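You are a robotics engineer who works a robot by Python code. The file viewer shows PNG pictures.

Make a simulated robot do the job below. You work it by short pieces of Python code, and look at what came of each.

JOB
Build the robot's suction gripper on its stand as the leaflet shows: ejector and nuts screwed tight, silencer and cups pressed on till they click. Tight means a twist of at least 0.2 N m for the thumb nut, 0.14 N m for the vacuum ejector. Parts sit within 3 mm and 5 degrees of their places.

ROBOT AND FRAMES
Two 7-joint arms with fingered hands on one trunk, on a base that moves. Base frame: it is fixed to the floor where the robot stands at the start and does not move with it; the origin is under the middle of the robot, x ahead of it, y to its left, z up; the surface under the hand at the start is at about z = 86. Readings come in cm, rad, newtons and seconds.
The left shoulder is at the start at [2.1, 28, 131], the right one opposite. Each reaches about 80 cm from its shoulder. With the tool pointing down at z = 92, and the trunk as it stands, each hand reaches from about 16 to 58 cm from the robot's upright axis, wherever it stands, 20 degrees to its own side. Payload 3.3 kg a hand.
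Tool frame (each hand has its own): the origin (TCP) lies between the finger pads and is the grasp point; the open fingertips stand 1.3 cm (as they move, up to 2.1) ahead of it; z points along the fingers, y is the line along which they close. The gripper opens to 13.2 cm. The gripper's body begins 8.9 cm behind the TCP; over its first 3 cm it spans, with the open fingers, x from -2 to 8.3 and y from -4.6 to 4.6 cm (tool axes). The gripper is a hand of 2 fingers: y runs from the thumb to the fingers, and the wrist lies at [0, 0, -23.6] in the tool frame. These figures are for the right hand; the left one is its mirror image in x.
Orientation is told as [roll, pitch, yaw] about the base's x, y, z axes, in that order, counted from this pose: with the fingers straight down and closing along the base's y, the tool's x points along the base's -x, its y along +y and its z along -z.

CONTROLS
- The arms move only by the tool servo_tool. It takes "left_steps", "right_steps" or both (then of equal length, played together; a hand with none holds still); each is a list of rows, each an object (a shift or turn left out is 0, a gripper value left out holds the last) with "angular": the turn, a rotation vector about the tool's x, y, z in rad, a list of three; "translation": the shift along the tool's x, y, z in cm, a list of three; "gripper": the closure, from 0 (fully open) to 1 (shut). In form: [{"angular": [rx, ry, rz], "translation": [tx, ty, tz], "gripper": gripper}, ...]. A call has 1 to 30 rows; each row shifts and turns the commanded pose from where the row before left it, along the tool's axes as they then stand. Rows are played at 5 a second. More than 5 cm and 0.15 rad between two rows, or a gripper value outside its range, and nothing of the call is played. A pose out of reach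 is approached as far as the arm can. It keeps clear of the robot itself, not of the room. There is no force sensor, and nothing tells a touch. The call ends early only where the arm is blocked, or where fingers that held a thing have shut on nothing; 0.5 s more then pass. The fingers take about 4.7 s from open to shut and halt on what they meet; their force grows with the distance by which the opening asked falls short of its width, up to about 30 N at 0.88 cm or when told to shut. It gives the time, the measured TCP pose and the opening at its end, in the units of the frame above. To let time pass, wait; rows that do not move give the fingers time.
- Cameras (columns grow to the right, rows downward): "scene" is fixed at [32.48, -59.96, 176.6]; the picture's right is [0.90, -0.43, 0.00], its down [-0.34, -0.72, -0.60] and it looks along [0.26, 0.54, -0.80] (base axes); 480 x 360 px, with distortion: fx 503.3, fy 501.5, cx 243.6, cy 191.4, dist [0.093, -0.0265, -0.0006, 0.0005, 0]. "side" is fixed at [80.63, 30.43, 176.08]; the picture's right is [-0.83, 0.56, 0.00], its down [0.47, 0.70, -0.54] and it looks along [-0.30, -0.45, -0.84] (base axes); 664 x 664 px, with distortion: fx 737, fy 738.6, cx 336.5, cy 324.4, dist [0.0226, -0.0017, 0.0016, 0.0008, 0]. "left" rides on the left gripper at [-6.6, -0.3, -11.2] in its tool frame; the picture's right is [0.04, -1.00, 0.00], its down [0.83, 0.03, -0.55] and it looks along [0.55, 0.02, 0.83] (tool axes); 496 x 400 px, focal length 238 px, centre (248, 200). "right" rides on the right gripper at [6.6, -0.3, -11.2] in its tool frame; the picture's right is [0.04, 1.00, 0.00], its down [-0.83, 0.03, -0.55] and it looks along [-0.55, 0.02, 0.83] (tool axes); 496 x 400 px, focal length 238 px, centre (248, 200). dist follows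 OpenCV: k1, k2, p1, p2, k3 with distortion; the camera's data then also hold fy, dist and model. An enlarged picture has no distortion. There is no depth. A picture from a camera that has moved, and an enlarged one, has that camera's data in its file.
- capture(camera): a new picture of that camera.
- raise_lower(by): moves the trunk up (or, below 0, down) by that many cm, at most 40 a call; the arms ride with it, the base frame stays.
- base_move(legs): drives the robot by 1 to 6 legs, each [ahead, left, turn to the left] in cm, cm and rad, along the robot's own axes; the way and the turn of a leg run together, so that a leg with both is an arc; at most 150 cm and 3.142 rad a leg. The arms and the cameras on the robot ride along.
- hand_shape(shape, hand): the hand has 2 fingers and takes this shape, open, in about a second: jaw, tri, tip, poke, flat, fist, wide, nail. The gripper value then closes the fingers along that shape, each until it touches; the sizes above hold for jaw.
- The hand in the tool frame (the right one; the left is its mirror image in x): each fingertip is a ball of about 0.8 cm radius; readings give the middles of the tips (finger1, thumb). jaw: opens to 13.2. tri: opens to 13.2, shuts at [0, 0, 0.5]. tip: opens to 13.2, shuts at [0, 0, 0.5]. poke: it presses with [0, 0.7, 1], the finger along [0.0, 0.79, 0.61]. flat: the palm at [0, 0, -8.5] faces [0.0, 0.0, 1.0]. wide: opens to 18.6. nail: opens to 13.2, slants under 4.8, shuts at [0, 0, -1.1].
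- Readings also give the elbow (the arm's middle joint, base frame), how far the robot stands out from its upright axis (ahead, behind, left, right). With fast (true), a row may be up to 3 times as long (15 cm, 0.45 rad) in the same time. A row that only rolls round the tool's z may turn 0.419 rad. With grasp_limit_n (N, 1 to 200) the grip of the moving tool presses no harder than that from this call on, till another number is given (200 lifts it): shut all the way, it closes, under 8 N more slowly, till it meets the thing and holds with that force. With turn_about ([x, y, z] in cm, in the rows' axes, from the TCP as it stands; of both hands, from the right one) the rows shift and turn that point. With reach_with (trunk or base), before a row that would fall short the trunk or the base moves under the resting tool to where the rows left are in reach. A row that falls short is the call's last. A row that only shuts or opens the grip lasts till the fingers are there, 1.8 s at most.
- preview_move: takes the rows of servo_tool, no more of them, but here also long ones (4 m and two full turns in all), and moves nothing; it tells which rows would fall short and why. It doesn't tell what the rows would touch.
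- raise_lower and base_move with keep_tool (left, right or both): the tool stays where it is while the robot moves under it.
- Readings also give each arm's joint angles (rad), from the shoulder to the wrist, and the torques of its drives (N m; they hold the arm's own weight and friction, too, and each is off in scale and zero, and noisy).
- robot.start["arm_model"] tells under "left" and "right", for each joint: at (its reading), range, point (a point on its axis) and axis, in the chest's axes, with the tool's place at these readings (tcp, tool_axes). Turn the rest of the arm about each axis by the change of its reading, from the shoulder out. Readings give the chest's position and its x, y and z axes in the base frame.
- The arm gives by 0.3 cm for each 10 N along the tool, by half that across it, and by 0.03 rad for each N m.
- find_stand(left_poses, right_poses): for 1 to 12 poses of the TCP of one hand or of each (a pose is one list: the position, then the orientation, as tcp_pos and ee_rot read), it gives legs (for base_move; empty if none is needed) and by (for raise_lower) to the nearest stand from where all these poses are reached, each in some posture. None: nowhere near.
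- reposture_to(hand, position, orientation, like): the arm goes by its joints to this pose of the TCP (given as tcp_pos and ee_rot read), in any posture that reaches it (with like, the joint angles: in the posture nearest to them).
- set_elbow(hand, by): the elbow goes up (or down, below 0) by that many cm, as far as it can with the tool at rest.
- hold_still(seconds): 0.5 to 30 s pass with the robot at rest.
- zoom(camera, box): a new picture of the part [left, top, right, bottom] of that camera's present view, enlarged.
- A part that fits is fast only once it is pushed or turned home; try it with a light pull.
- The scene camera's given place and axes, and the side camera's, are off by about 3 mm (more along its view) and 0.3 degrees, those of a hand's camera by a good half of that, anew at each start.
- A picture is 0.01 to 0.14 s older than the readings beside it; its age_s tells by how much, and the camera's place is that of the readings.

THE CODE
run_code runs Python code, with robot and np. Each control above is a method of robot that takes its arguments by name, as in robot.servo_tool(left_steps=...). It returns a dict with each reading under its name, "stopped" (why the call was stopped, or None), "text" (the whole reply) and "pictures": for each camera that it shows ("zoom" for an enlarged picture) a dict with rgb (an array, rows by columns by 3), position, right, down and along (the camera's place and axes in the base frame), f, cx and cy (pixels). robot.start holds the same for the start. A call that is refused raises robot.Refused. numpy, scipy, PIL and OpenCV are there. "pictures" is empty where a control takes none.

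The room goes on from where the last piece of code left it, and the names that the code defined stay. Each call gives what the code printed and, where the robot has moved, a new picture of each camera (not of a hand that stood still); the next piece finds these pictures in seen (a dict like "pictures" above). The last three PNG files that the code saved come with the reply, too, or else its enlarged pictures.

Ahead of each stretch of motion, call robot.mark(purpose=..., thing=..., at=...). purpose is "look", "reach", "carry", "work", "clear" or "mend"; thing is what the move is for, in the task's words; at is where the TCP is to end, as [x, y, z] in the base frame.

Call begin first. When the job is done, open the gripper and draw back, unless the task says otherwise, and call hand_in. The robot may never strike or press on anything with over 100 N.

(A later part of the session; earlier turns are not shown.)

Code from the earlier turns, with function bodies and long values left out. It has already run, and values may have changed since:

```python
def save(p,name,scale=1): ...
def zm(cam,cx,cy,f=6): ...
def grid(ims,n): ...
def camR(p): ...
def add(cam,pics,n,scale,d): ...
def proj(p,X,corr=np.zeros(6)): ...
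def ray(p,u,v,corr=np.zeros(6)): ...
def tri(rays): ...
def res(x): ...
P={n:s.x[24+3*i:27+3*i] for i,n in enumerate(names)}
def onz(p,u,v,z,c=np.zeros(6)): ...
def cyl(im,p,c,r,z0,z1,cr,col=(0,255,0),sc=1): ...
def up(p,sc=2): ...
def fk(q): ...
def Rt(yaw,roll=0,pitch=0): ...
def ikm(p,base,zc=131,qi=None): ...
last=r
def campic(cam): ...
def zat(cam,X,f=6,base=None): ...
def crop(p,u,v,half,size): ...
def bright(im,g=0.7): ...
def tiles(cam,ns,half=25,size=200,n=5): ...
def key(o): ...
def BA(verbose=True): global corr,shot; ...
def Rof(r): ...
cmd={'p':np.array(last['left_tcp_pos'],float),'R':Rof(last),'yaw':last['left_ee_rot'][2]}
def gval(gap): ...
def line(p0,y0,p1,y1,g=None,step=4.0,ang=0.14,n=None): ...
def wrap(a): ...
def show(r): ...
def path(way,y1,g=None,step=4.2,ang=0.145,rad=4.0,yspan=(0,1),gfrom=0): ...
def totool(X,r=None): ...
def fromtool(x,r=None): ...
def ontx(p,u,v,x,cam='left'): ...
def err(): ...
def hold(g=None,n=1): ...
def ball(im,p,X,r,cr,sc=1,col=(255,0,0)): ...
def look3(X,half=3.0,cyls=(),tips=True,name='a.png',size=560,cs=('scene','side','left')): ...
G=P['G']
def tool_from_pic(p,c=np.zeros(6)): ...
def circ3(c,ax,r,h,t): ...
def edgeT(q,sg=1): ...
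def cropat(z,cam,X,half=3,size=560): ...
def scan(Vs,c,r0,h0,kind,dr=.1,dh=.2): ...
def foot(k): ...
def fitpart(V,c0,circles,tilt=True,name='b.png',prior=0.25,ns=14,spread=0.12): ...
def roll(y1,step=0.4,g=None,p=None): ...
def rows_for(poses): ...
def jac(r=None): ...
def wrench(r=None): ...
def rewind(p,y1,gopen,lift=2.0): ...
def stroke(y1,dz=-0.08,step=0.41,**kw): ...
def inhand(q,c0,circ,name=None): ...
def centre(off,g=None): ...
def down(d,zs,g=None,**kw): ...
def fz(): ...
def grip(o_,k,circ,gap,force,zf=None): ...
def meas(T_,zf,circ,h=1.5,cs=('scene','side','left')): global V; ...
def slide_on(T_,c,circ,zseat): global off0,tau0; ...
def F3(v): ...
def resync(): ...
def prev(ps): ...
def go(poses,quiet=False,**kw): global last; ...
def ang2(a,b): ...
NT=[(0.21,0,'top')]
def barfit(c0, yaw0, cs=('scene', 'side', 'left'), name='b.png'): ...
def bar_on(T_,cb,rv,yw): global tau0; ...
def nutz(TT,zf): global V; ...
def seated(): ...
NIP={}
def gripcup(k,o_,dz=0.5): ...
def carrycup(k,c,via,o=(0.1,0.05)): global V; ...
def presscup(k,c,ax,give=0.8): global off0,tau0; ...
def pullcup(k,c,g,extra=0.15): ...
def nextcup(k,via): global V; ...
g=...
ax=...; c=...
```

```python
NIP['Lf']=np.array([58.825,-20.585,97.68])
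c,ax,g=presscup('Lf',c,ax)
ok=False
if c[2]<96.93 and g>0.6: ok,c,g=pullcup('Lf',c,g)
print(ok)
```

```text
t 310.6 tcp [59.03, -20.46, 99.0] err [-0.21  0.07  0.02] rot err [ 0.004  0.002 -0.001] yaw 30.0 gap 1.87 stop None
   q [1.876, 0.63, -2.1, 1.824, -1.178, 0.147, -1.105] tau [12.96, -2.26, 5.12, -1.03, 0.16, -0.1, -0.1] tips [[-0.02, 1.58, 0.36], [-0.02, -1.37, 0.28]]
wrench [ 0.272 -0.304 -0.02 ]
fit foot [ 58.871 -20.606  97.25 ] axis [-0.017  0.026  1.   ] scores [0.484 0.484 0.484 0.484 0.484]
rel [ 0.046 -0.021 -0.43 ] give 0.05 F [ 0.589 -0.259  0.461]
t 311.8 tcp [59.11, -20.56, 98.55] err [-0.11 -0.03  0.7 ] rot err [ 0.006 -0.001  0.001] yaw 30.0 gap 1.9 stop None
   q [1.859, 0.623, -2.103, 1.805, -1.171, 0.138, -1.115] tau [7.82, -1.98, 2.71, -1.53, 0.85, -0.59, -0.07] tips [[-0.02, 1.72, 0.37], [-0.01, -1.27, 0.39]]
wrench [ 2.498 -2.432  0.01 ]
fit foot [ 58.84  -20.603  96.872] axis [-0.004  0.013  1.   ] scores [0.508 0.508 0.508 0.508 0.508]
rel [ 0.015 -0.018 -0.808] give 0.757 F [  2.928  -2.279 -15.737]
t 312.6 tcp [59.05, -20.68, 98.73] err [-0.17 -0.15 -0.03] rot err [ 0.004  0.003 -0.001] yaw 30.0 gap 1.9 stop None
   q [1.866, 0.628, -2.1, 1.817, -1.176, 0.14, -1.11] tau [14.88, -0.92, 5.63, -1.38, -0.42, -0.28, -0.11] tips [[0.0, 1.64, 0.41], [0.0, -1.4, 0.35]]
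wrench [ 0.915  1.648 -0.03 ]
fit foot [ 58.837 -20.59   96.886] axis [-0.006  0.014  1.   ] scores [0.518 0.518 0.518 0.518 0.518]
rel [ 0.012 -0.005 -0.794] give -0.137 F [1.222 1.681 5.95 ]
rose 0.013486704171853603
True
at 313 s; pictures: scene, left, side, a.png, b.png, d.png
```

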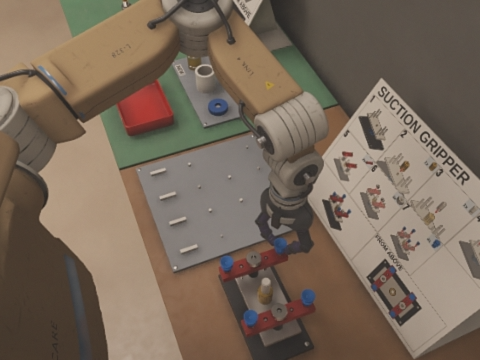

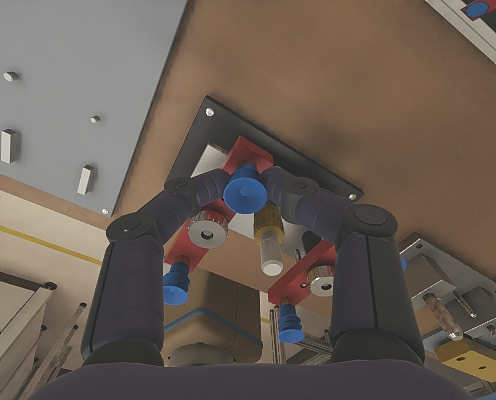

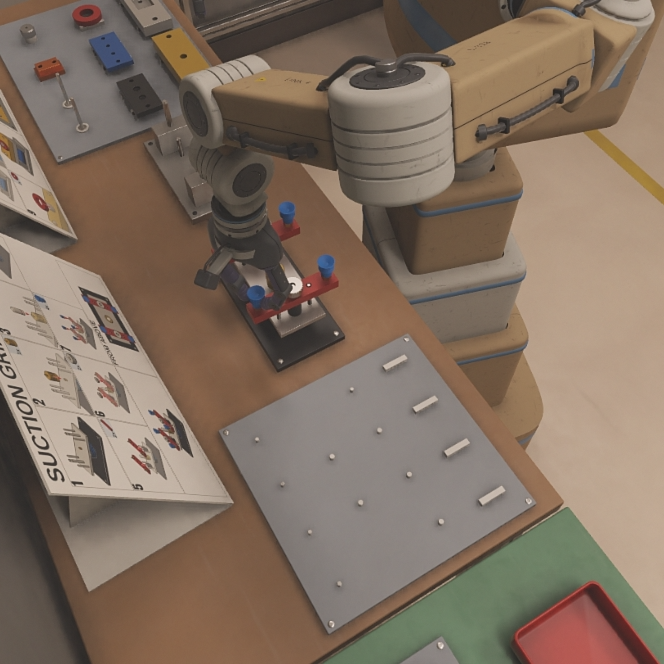

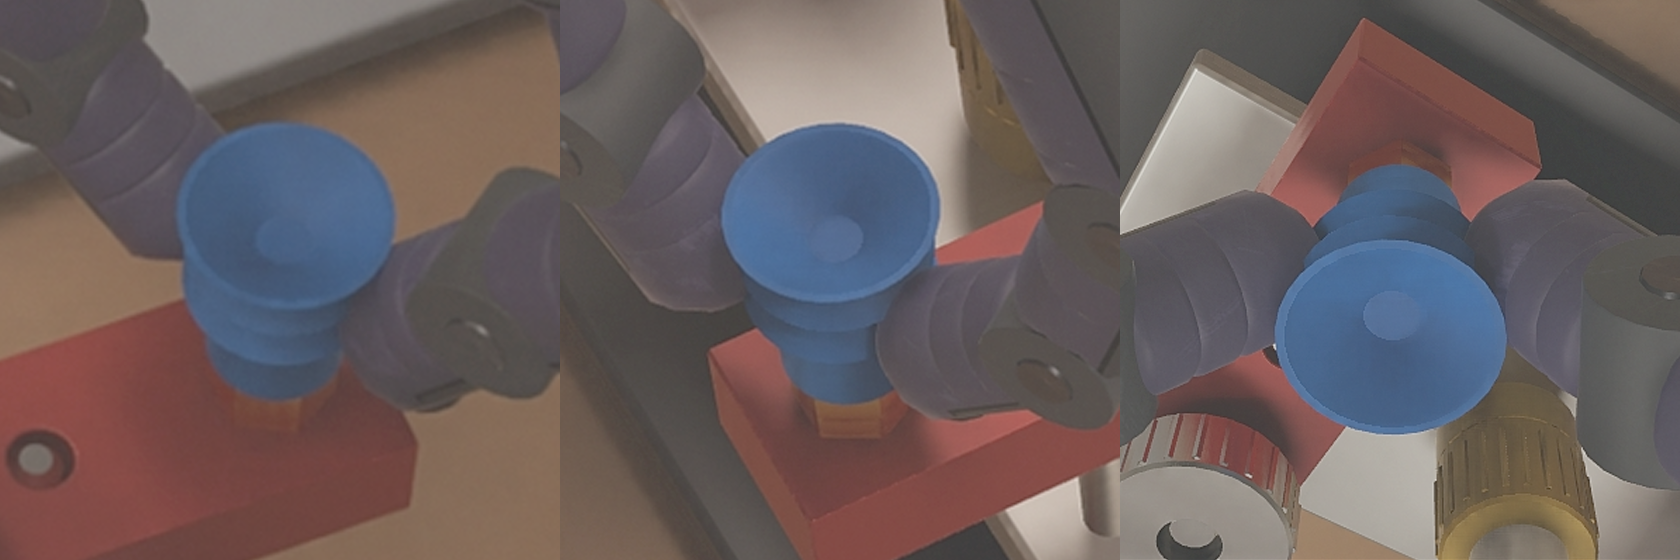

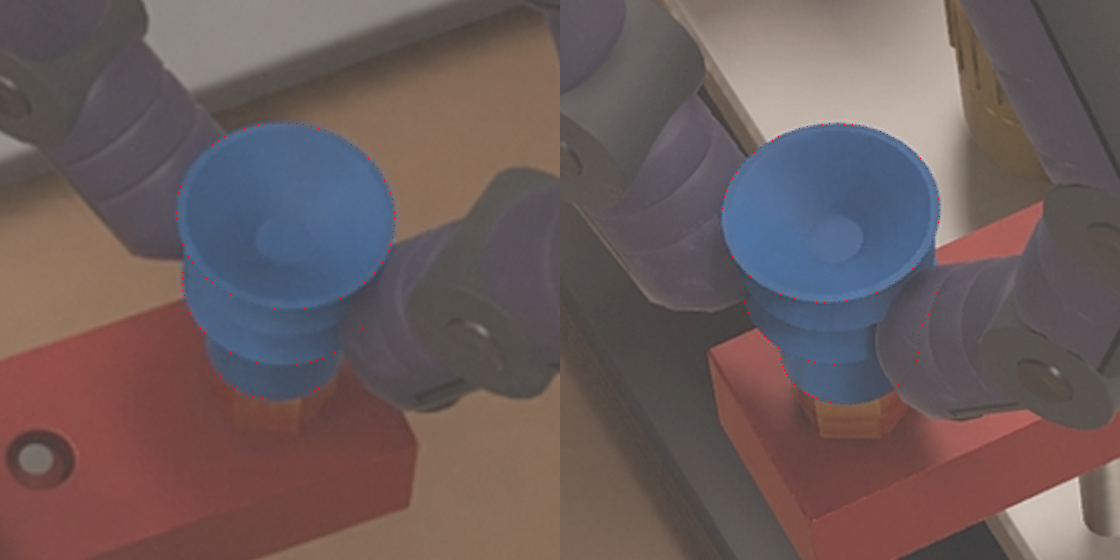

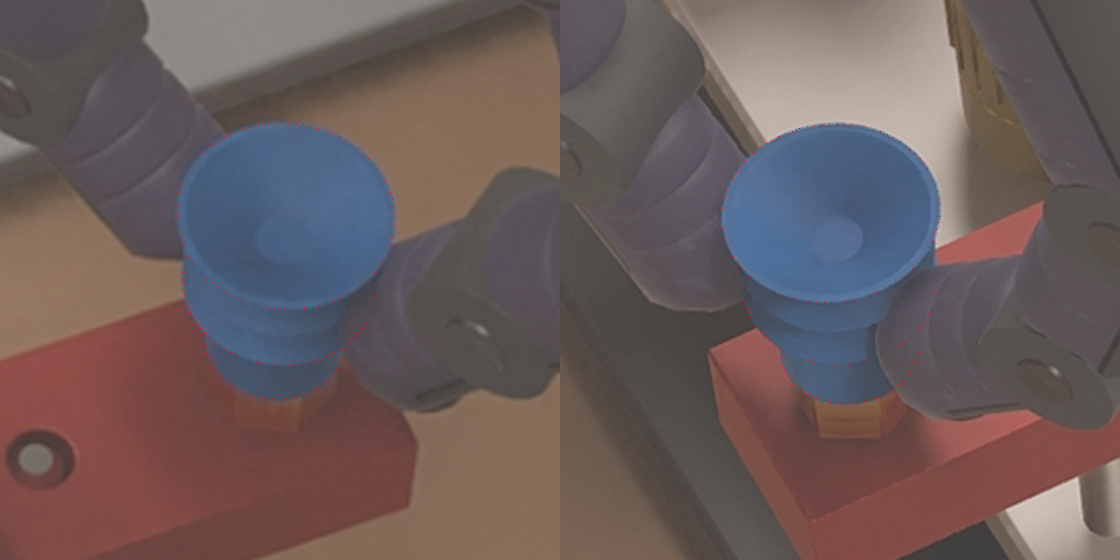

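```python
print(cmd)
print({k:v for k,v in last.items() if k not in ('pictures','text')} if isinstance(last,dict) else last)
print(gval(3.3))
```

```text
{'p': array([ 59.218, -20.534,  98.757]), 'R': array([[-0.866, -0.5  ,  0.   ],
       [-0.5  ,  0.866,  0.   ],
       [ 0.   ,  0.   , -1.   ]]), 'yaw': 0.5235987755982988}
{'stopped': None, 'clock': 312.6, 'left_tcp_pos': [59.05, -20.68, 98.73], 'left_ee_rot': [0.005, 0.0, 0.523], 'left_finger_gap': 1.9, 'left_shape': 'jaw', 'left_fingertips': [[0.0, 1.64, 0.41], [0.0, -1.4, 0.35]], 'left_joint angles': [1.866, 0.628, -2.1, 1.817, -1.176, 0.14, -1.11], 'left_joint torques': [14.88, -0.92, 5.63, -1.38, -0.42, -0.28, -0.11], 'left_elbow': [52.71, -3.08, 136.78], 'right_tcp_pos': [43.38, -61.45, 115.69], 'right_ee_rot': [-0.002, 0.001, -0.355], 'right_finger_gap': 13.19, 'right_shape': 'jaw', 'right_fingertips': [[0.06, 7.39, 0.5], [-0.11, -7.38, 0.53]], 'right_joint angles': [2.283, 0.234, -2.002, 1.717, -1.225, 0.639, 1.447], 'right_joint torques': [12.45, 1.08, 4.3, -2.21, -0.04, -0.08, 0.01], 'right_elbow': [25.07, -73.14, 149.08], "left joints allow a turn about the tool's z of": [1.92, -4.189], 'trunk travel left (down, up)': [-59.1, 16.9], 'robot x, y, heading': [12.35, -34.32, -0.351], 'stands out': [45.6, 28.7, 50.5, 38.5], 'chest position': [13.53, -34.27, 130.98], 'chest axes': [[0.9378, -0.3472, -0.0096], [0.3472, 0.9378, -0.0005], [0.0092, -0.0028, 1.0]]}
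0.75
at 313 s; pictures: none, as the robot has not moved
```

```python
c=cmd['p'].copy()
ps=path([[c[0],c[1],106],[58,-6,108]],cmd['yaw'],g=0.0,gfrom=0.35,rad=3.0)
for p in ps: print(np.round(p[0],1),p[2])
print(prev(ps))
robot.mark(purpose='clear',thing='suction cup',at=[58,-6,108])
go(hold(gval(3.3)))
go(ps)
```

```text
[ 59.2 -20.5  99.8] None
[ 59.2 -20.5 101.6] None
[ 59.2 -20.4 104.1] None
[ 59.  -18.2 106.3] 0.0
[ 58.7 -14.4 106.8] 0.0
[ 58.4 -11.2 107.3] 0.0
[ 58.2  -8.7 107.6] 0.0
[ 58.1  -7.  107.9] 0.0
[ 58.  -6. 108.] 0.0
True
t 313.6 tcp [58.96, -20.51, 98.81] err [-0.26  0.02  0.05] rot err [ 0.004 -0.     0.   ] yaw 30.0 gap 3.51 stop None
   q [1.869, 0.634, -2.098, 1.824, -1.178, 0.138, -1.107] tau [13.18, -1.12, 4.78, -1.02, 0.12, -0.01, -0.07] tips [[-0.03, 2.38, 0.52], [0.0, -2.54, 0.38]]
t 315.9 tcp [57.87, -6.11, 108.09] err [-0.13 -0.11  0.09] rot err [ 0.     0.    -0.001] yaw 30.0 gap 13.14 stop None
   q [2.309, 1.079, -2.225, 2.012, -1.445, 0.293, -1.421] tau [9.71, -6.08, 5.16, -1.96, -0.04, 0.06, -0.1] tips [[0.0, 7.41, 0.5], [-0.03, -7.43, 0.54]]
at 316 s; pictures: scene, left, side
```

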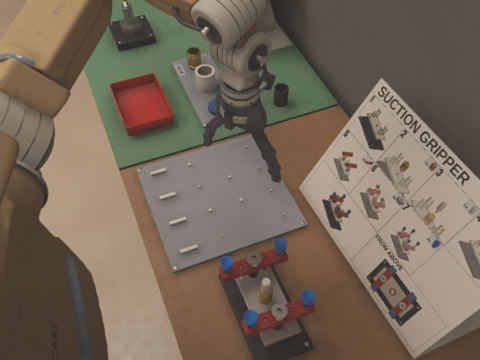

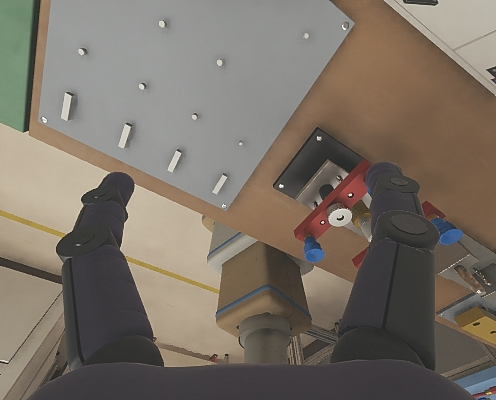

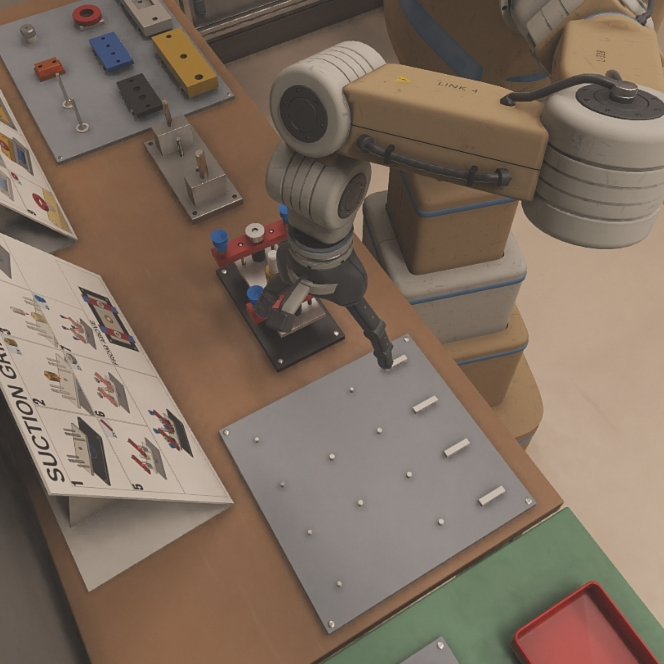

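```python
from PIL import Image
a=robot.zoom(camera='scene',box=[205,228,335,358])['pictures']['zoom']['rgb']
b=robot.zoom(camera='scene',box=[295,75,480,360])['pictures']['zoom']['rgb']
c_=robot.zoom(camera='side',box=[195,195,365,375])['pictures']['zoom']['rgb']
for n,im in (('fa',a),('fb',b),('fc',c_)):
    I=Image.fromarray(np.asarray(im).astype(np.uint8)); s=900/max(I.size); I.resize((int(I.size[0]*s),int(I.size[1]*s)),Image.LANCZOS).save(n+'.png')
print(NIP,G,P['Rs'],P['Ls'])
```

```text
{'Rf': array([ 58.21 , -31.344,  97.67 ]), 'Rn': array([ 48.032, -30.534,  97.67 ]), 'Lf': array([ 58.825, -20.585,  97.68 ]), 'Ln': array([ 48.667, -19.745,  97.711])} [ 53.395 -25.562  92.497] [ 53.075 -30.955  97.292] [ 53.712 -20.183  97.298]
at 316 s; pictures: fa.png, fb.png, fc.png
```

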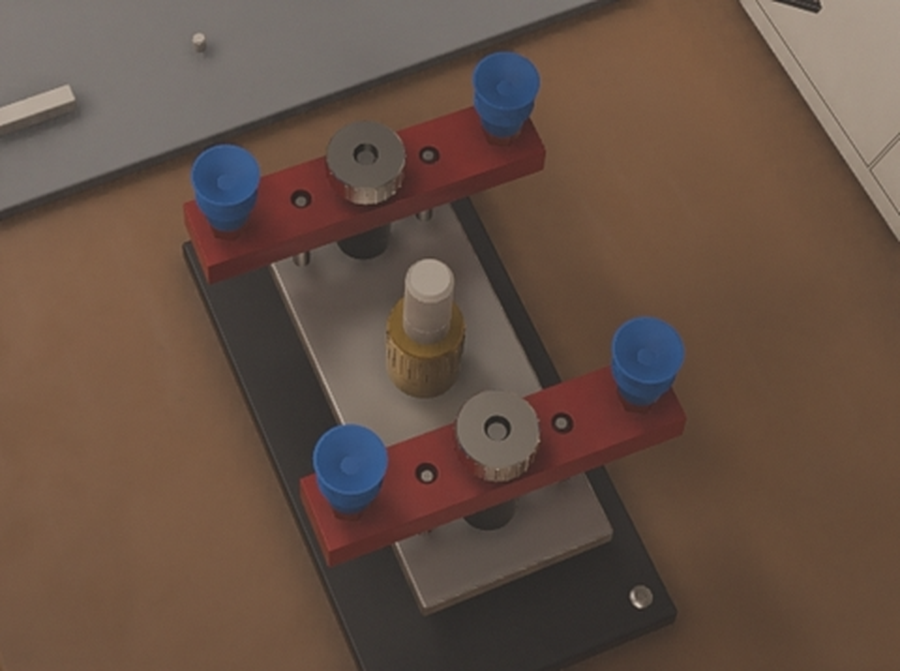

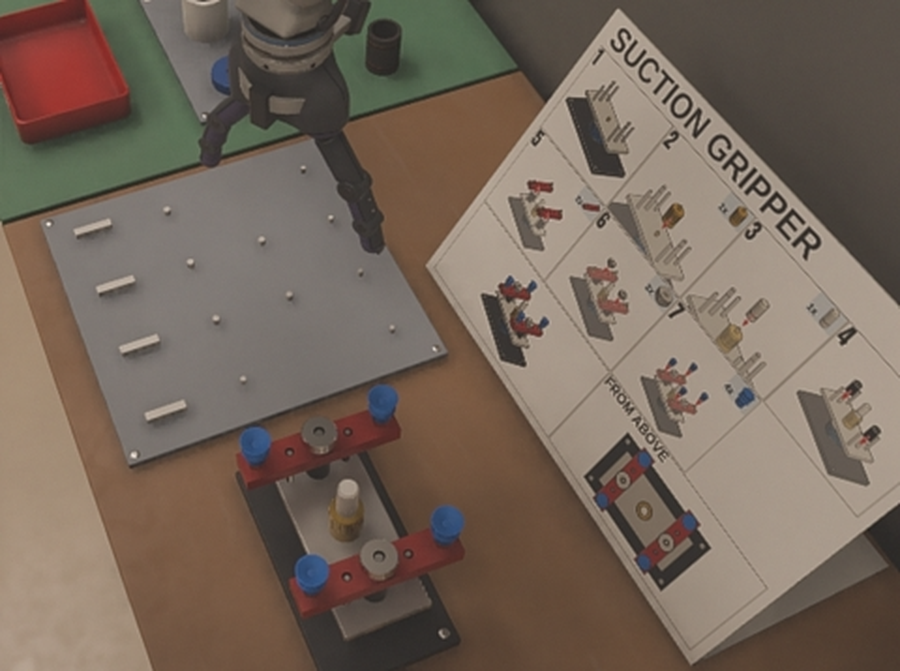

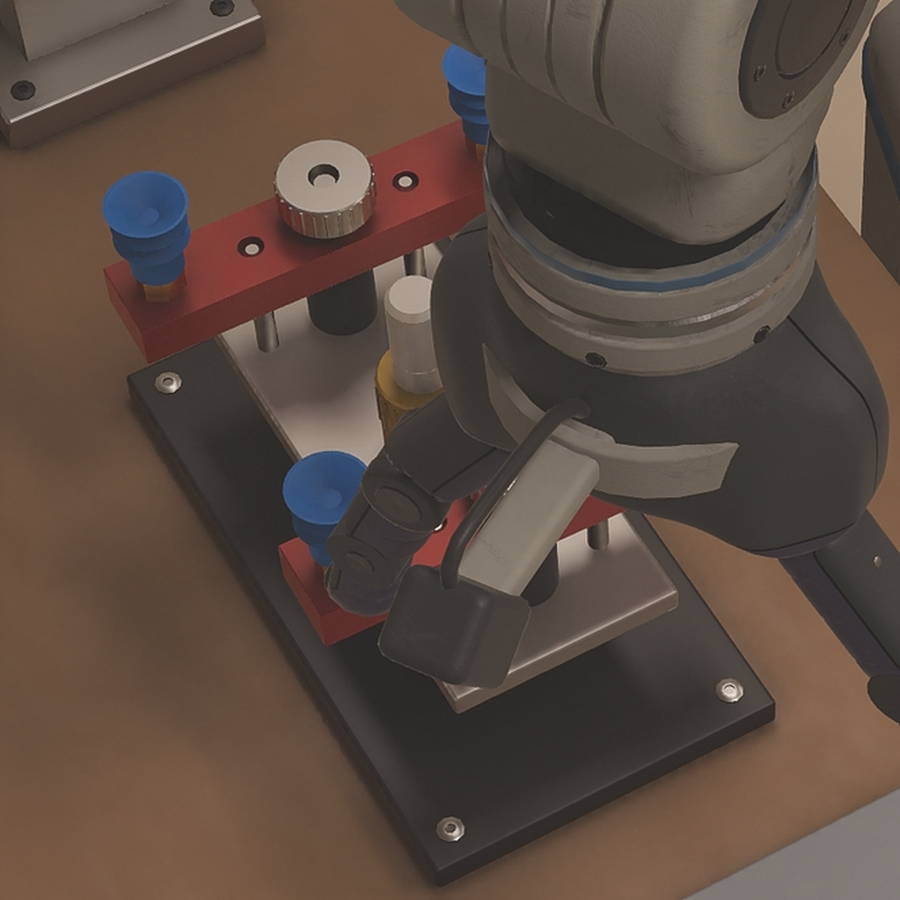

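Request:
hand_in()

```text
Handed in.
```

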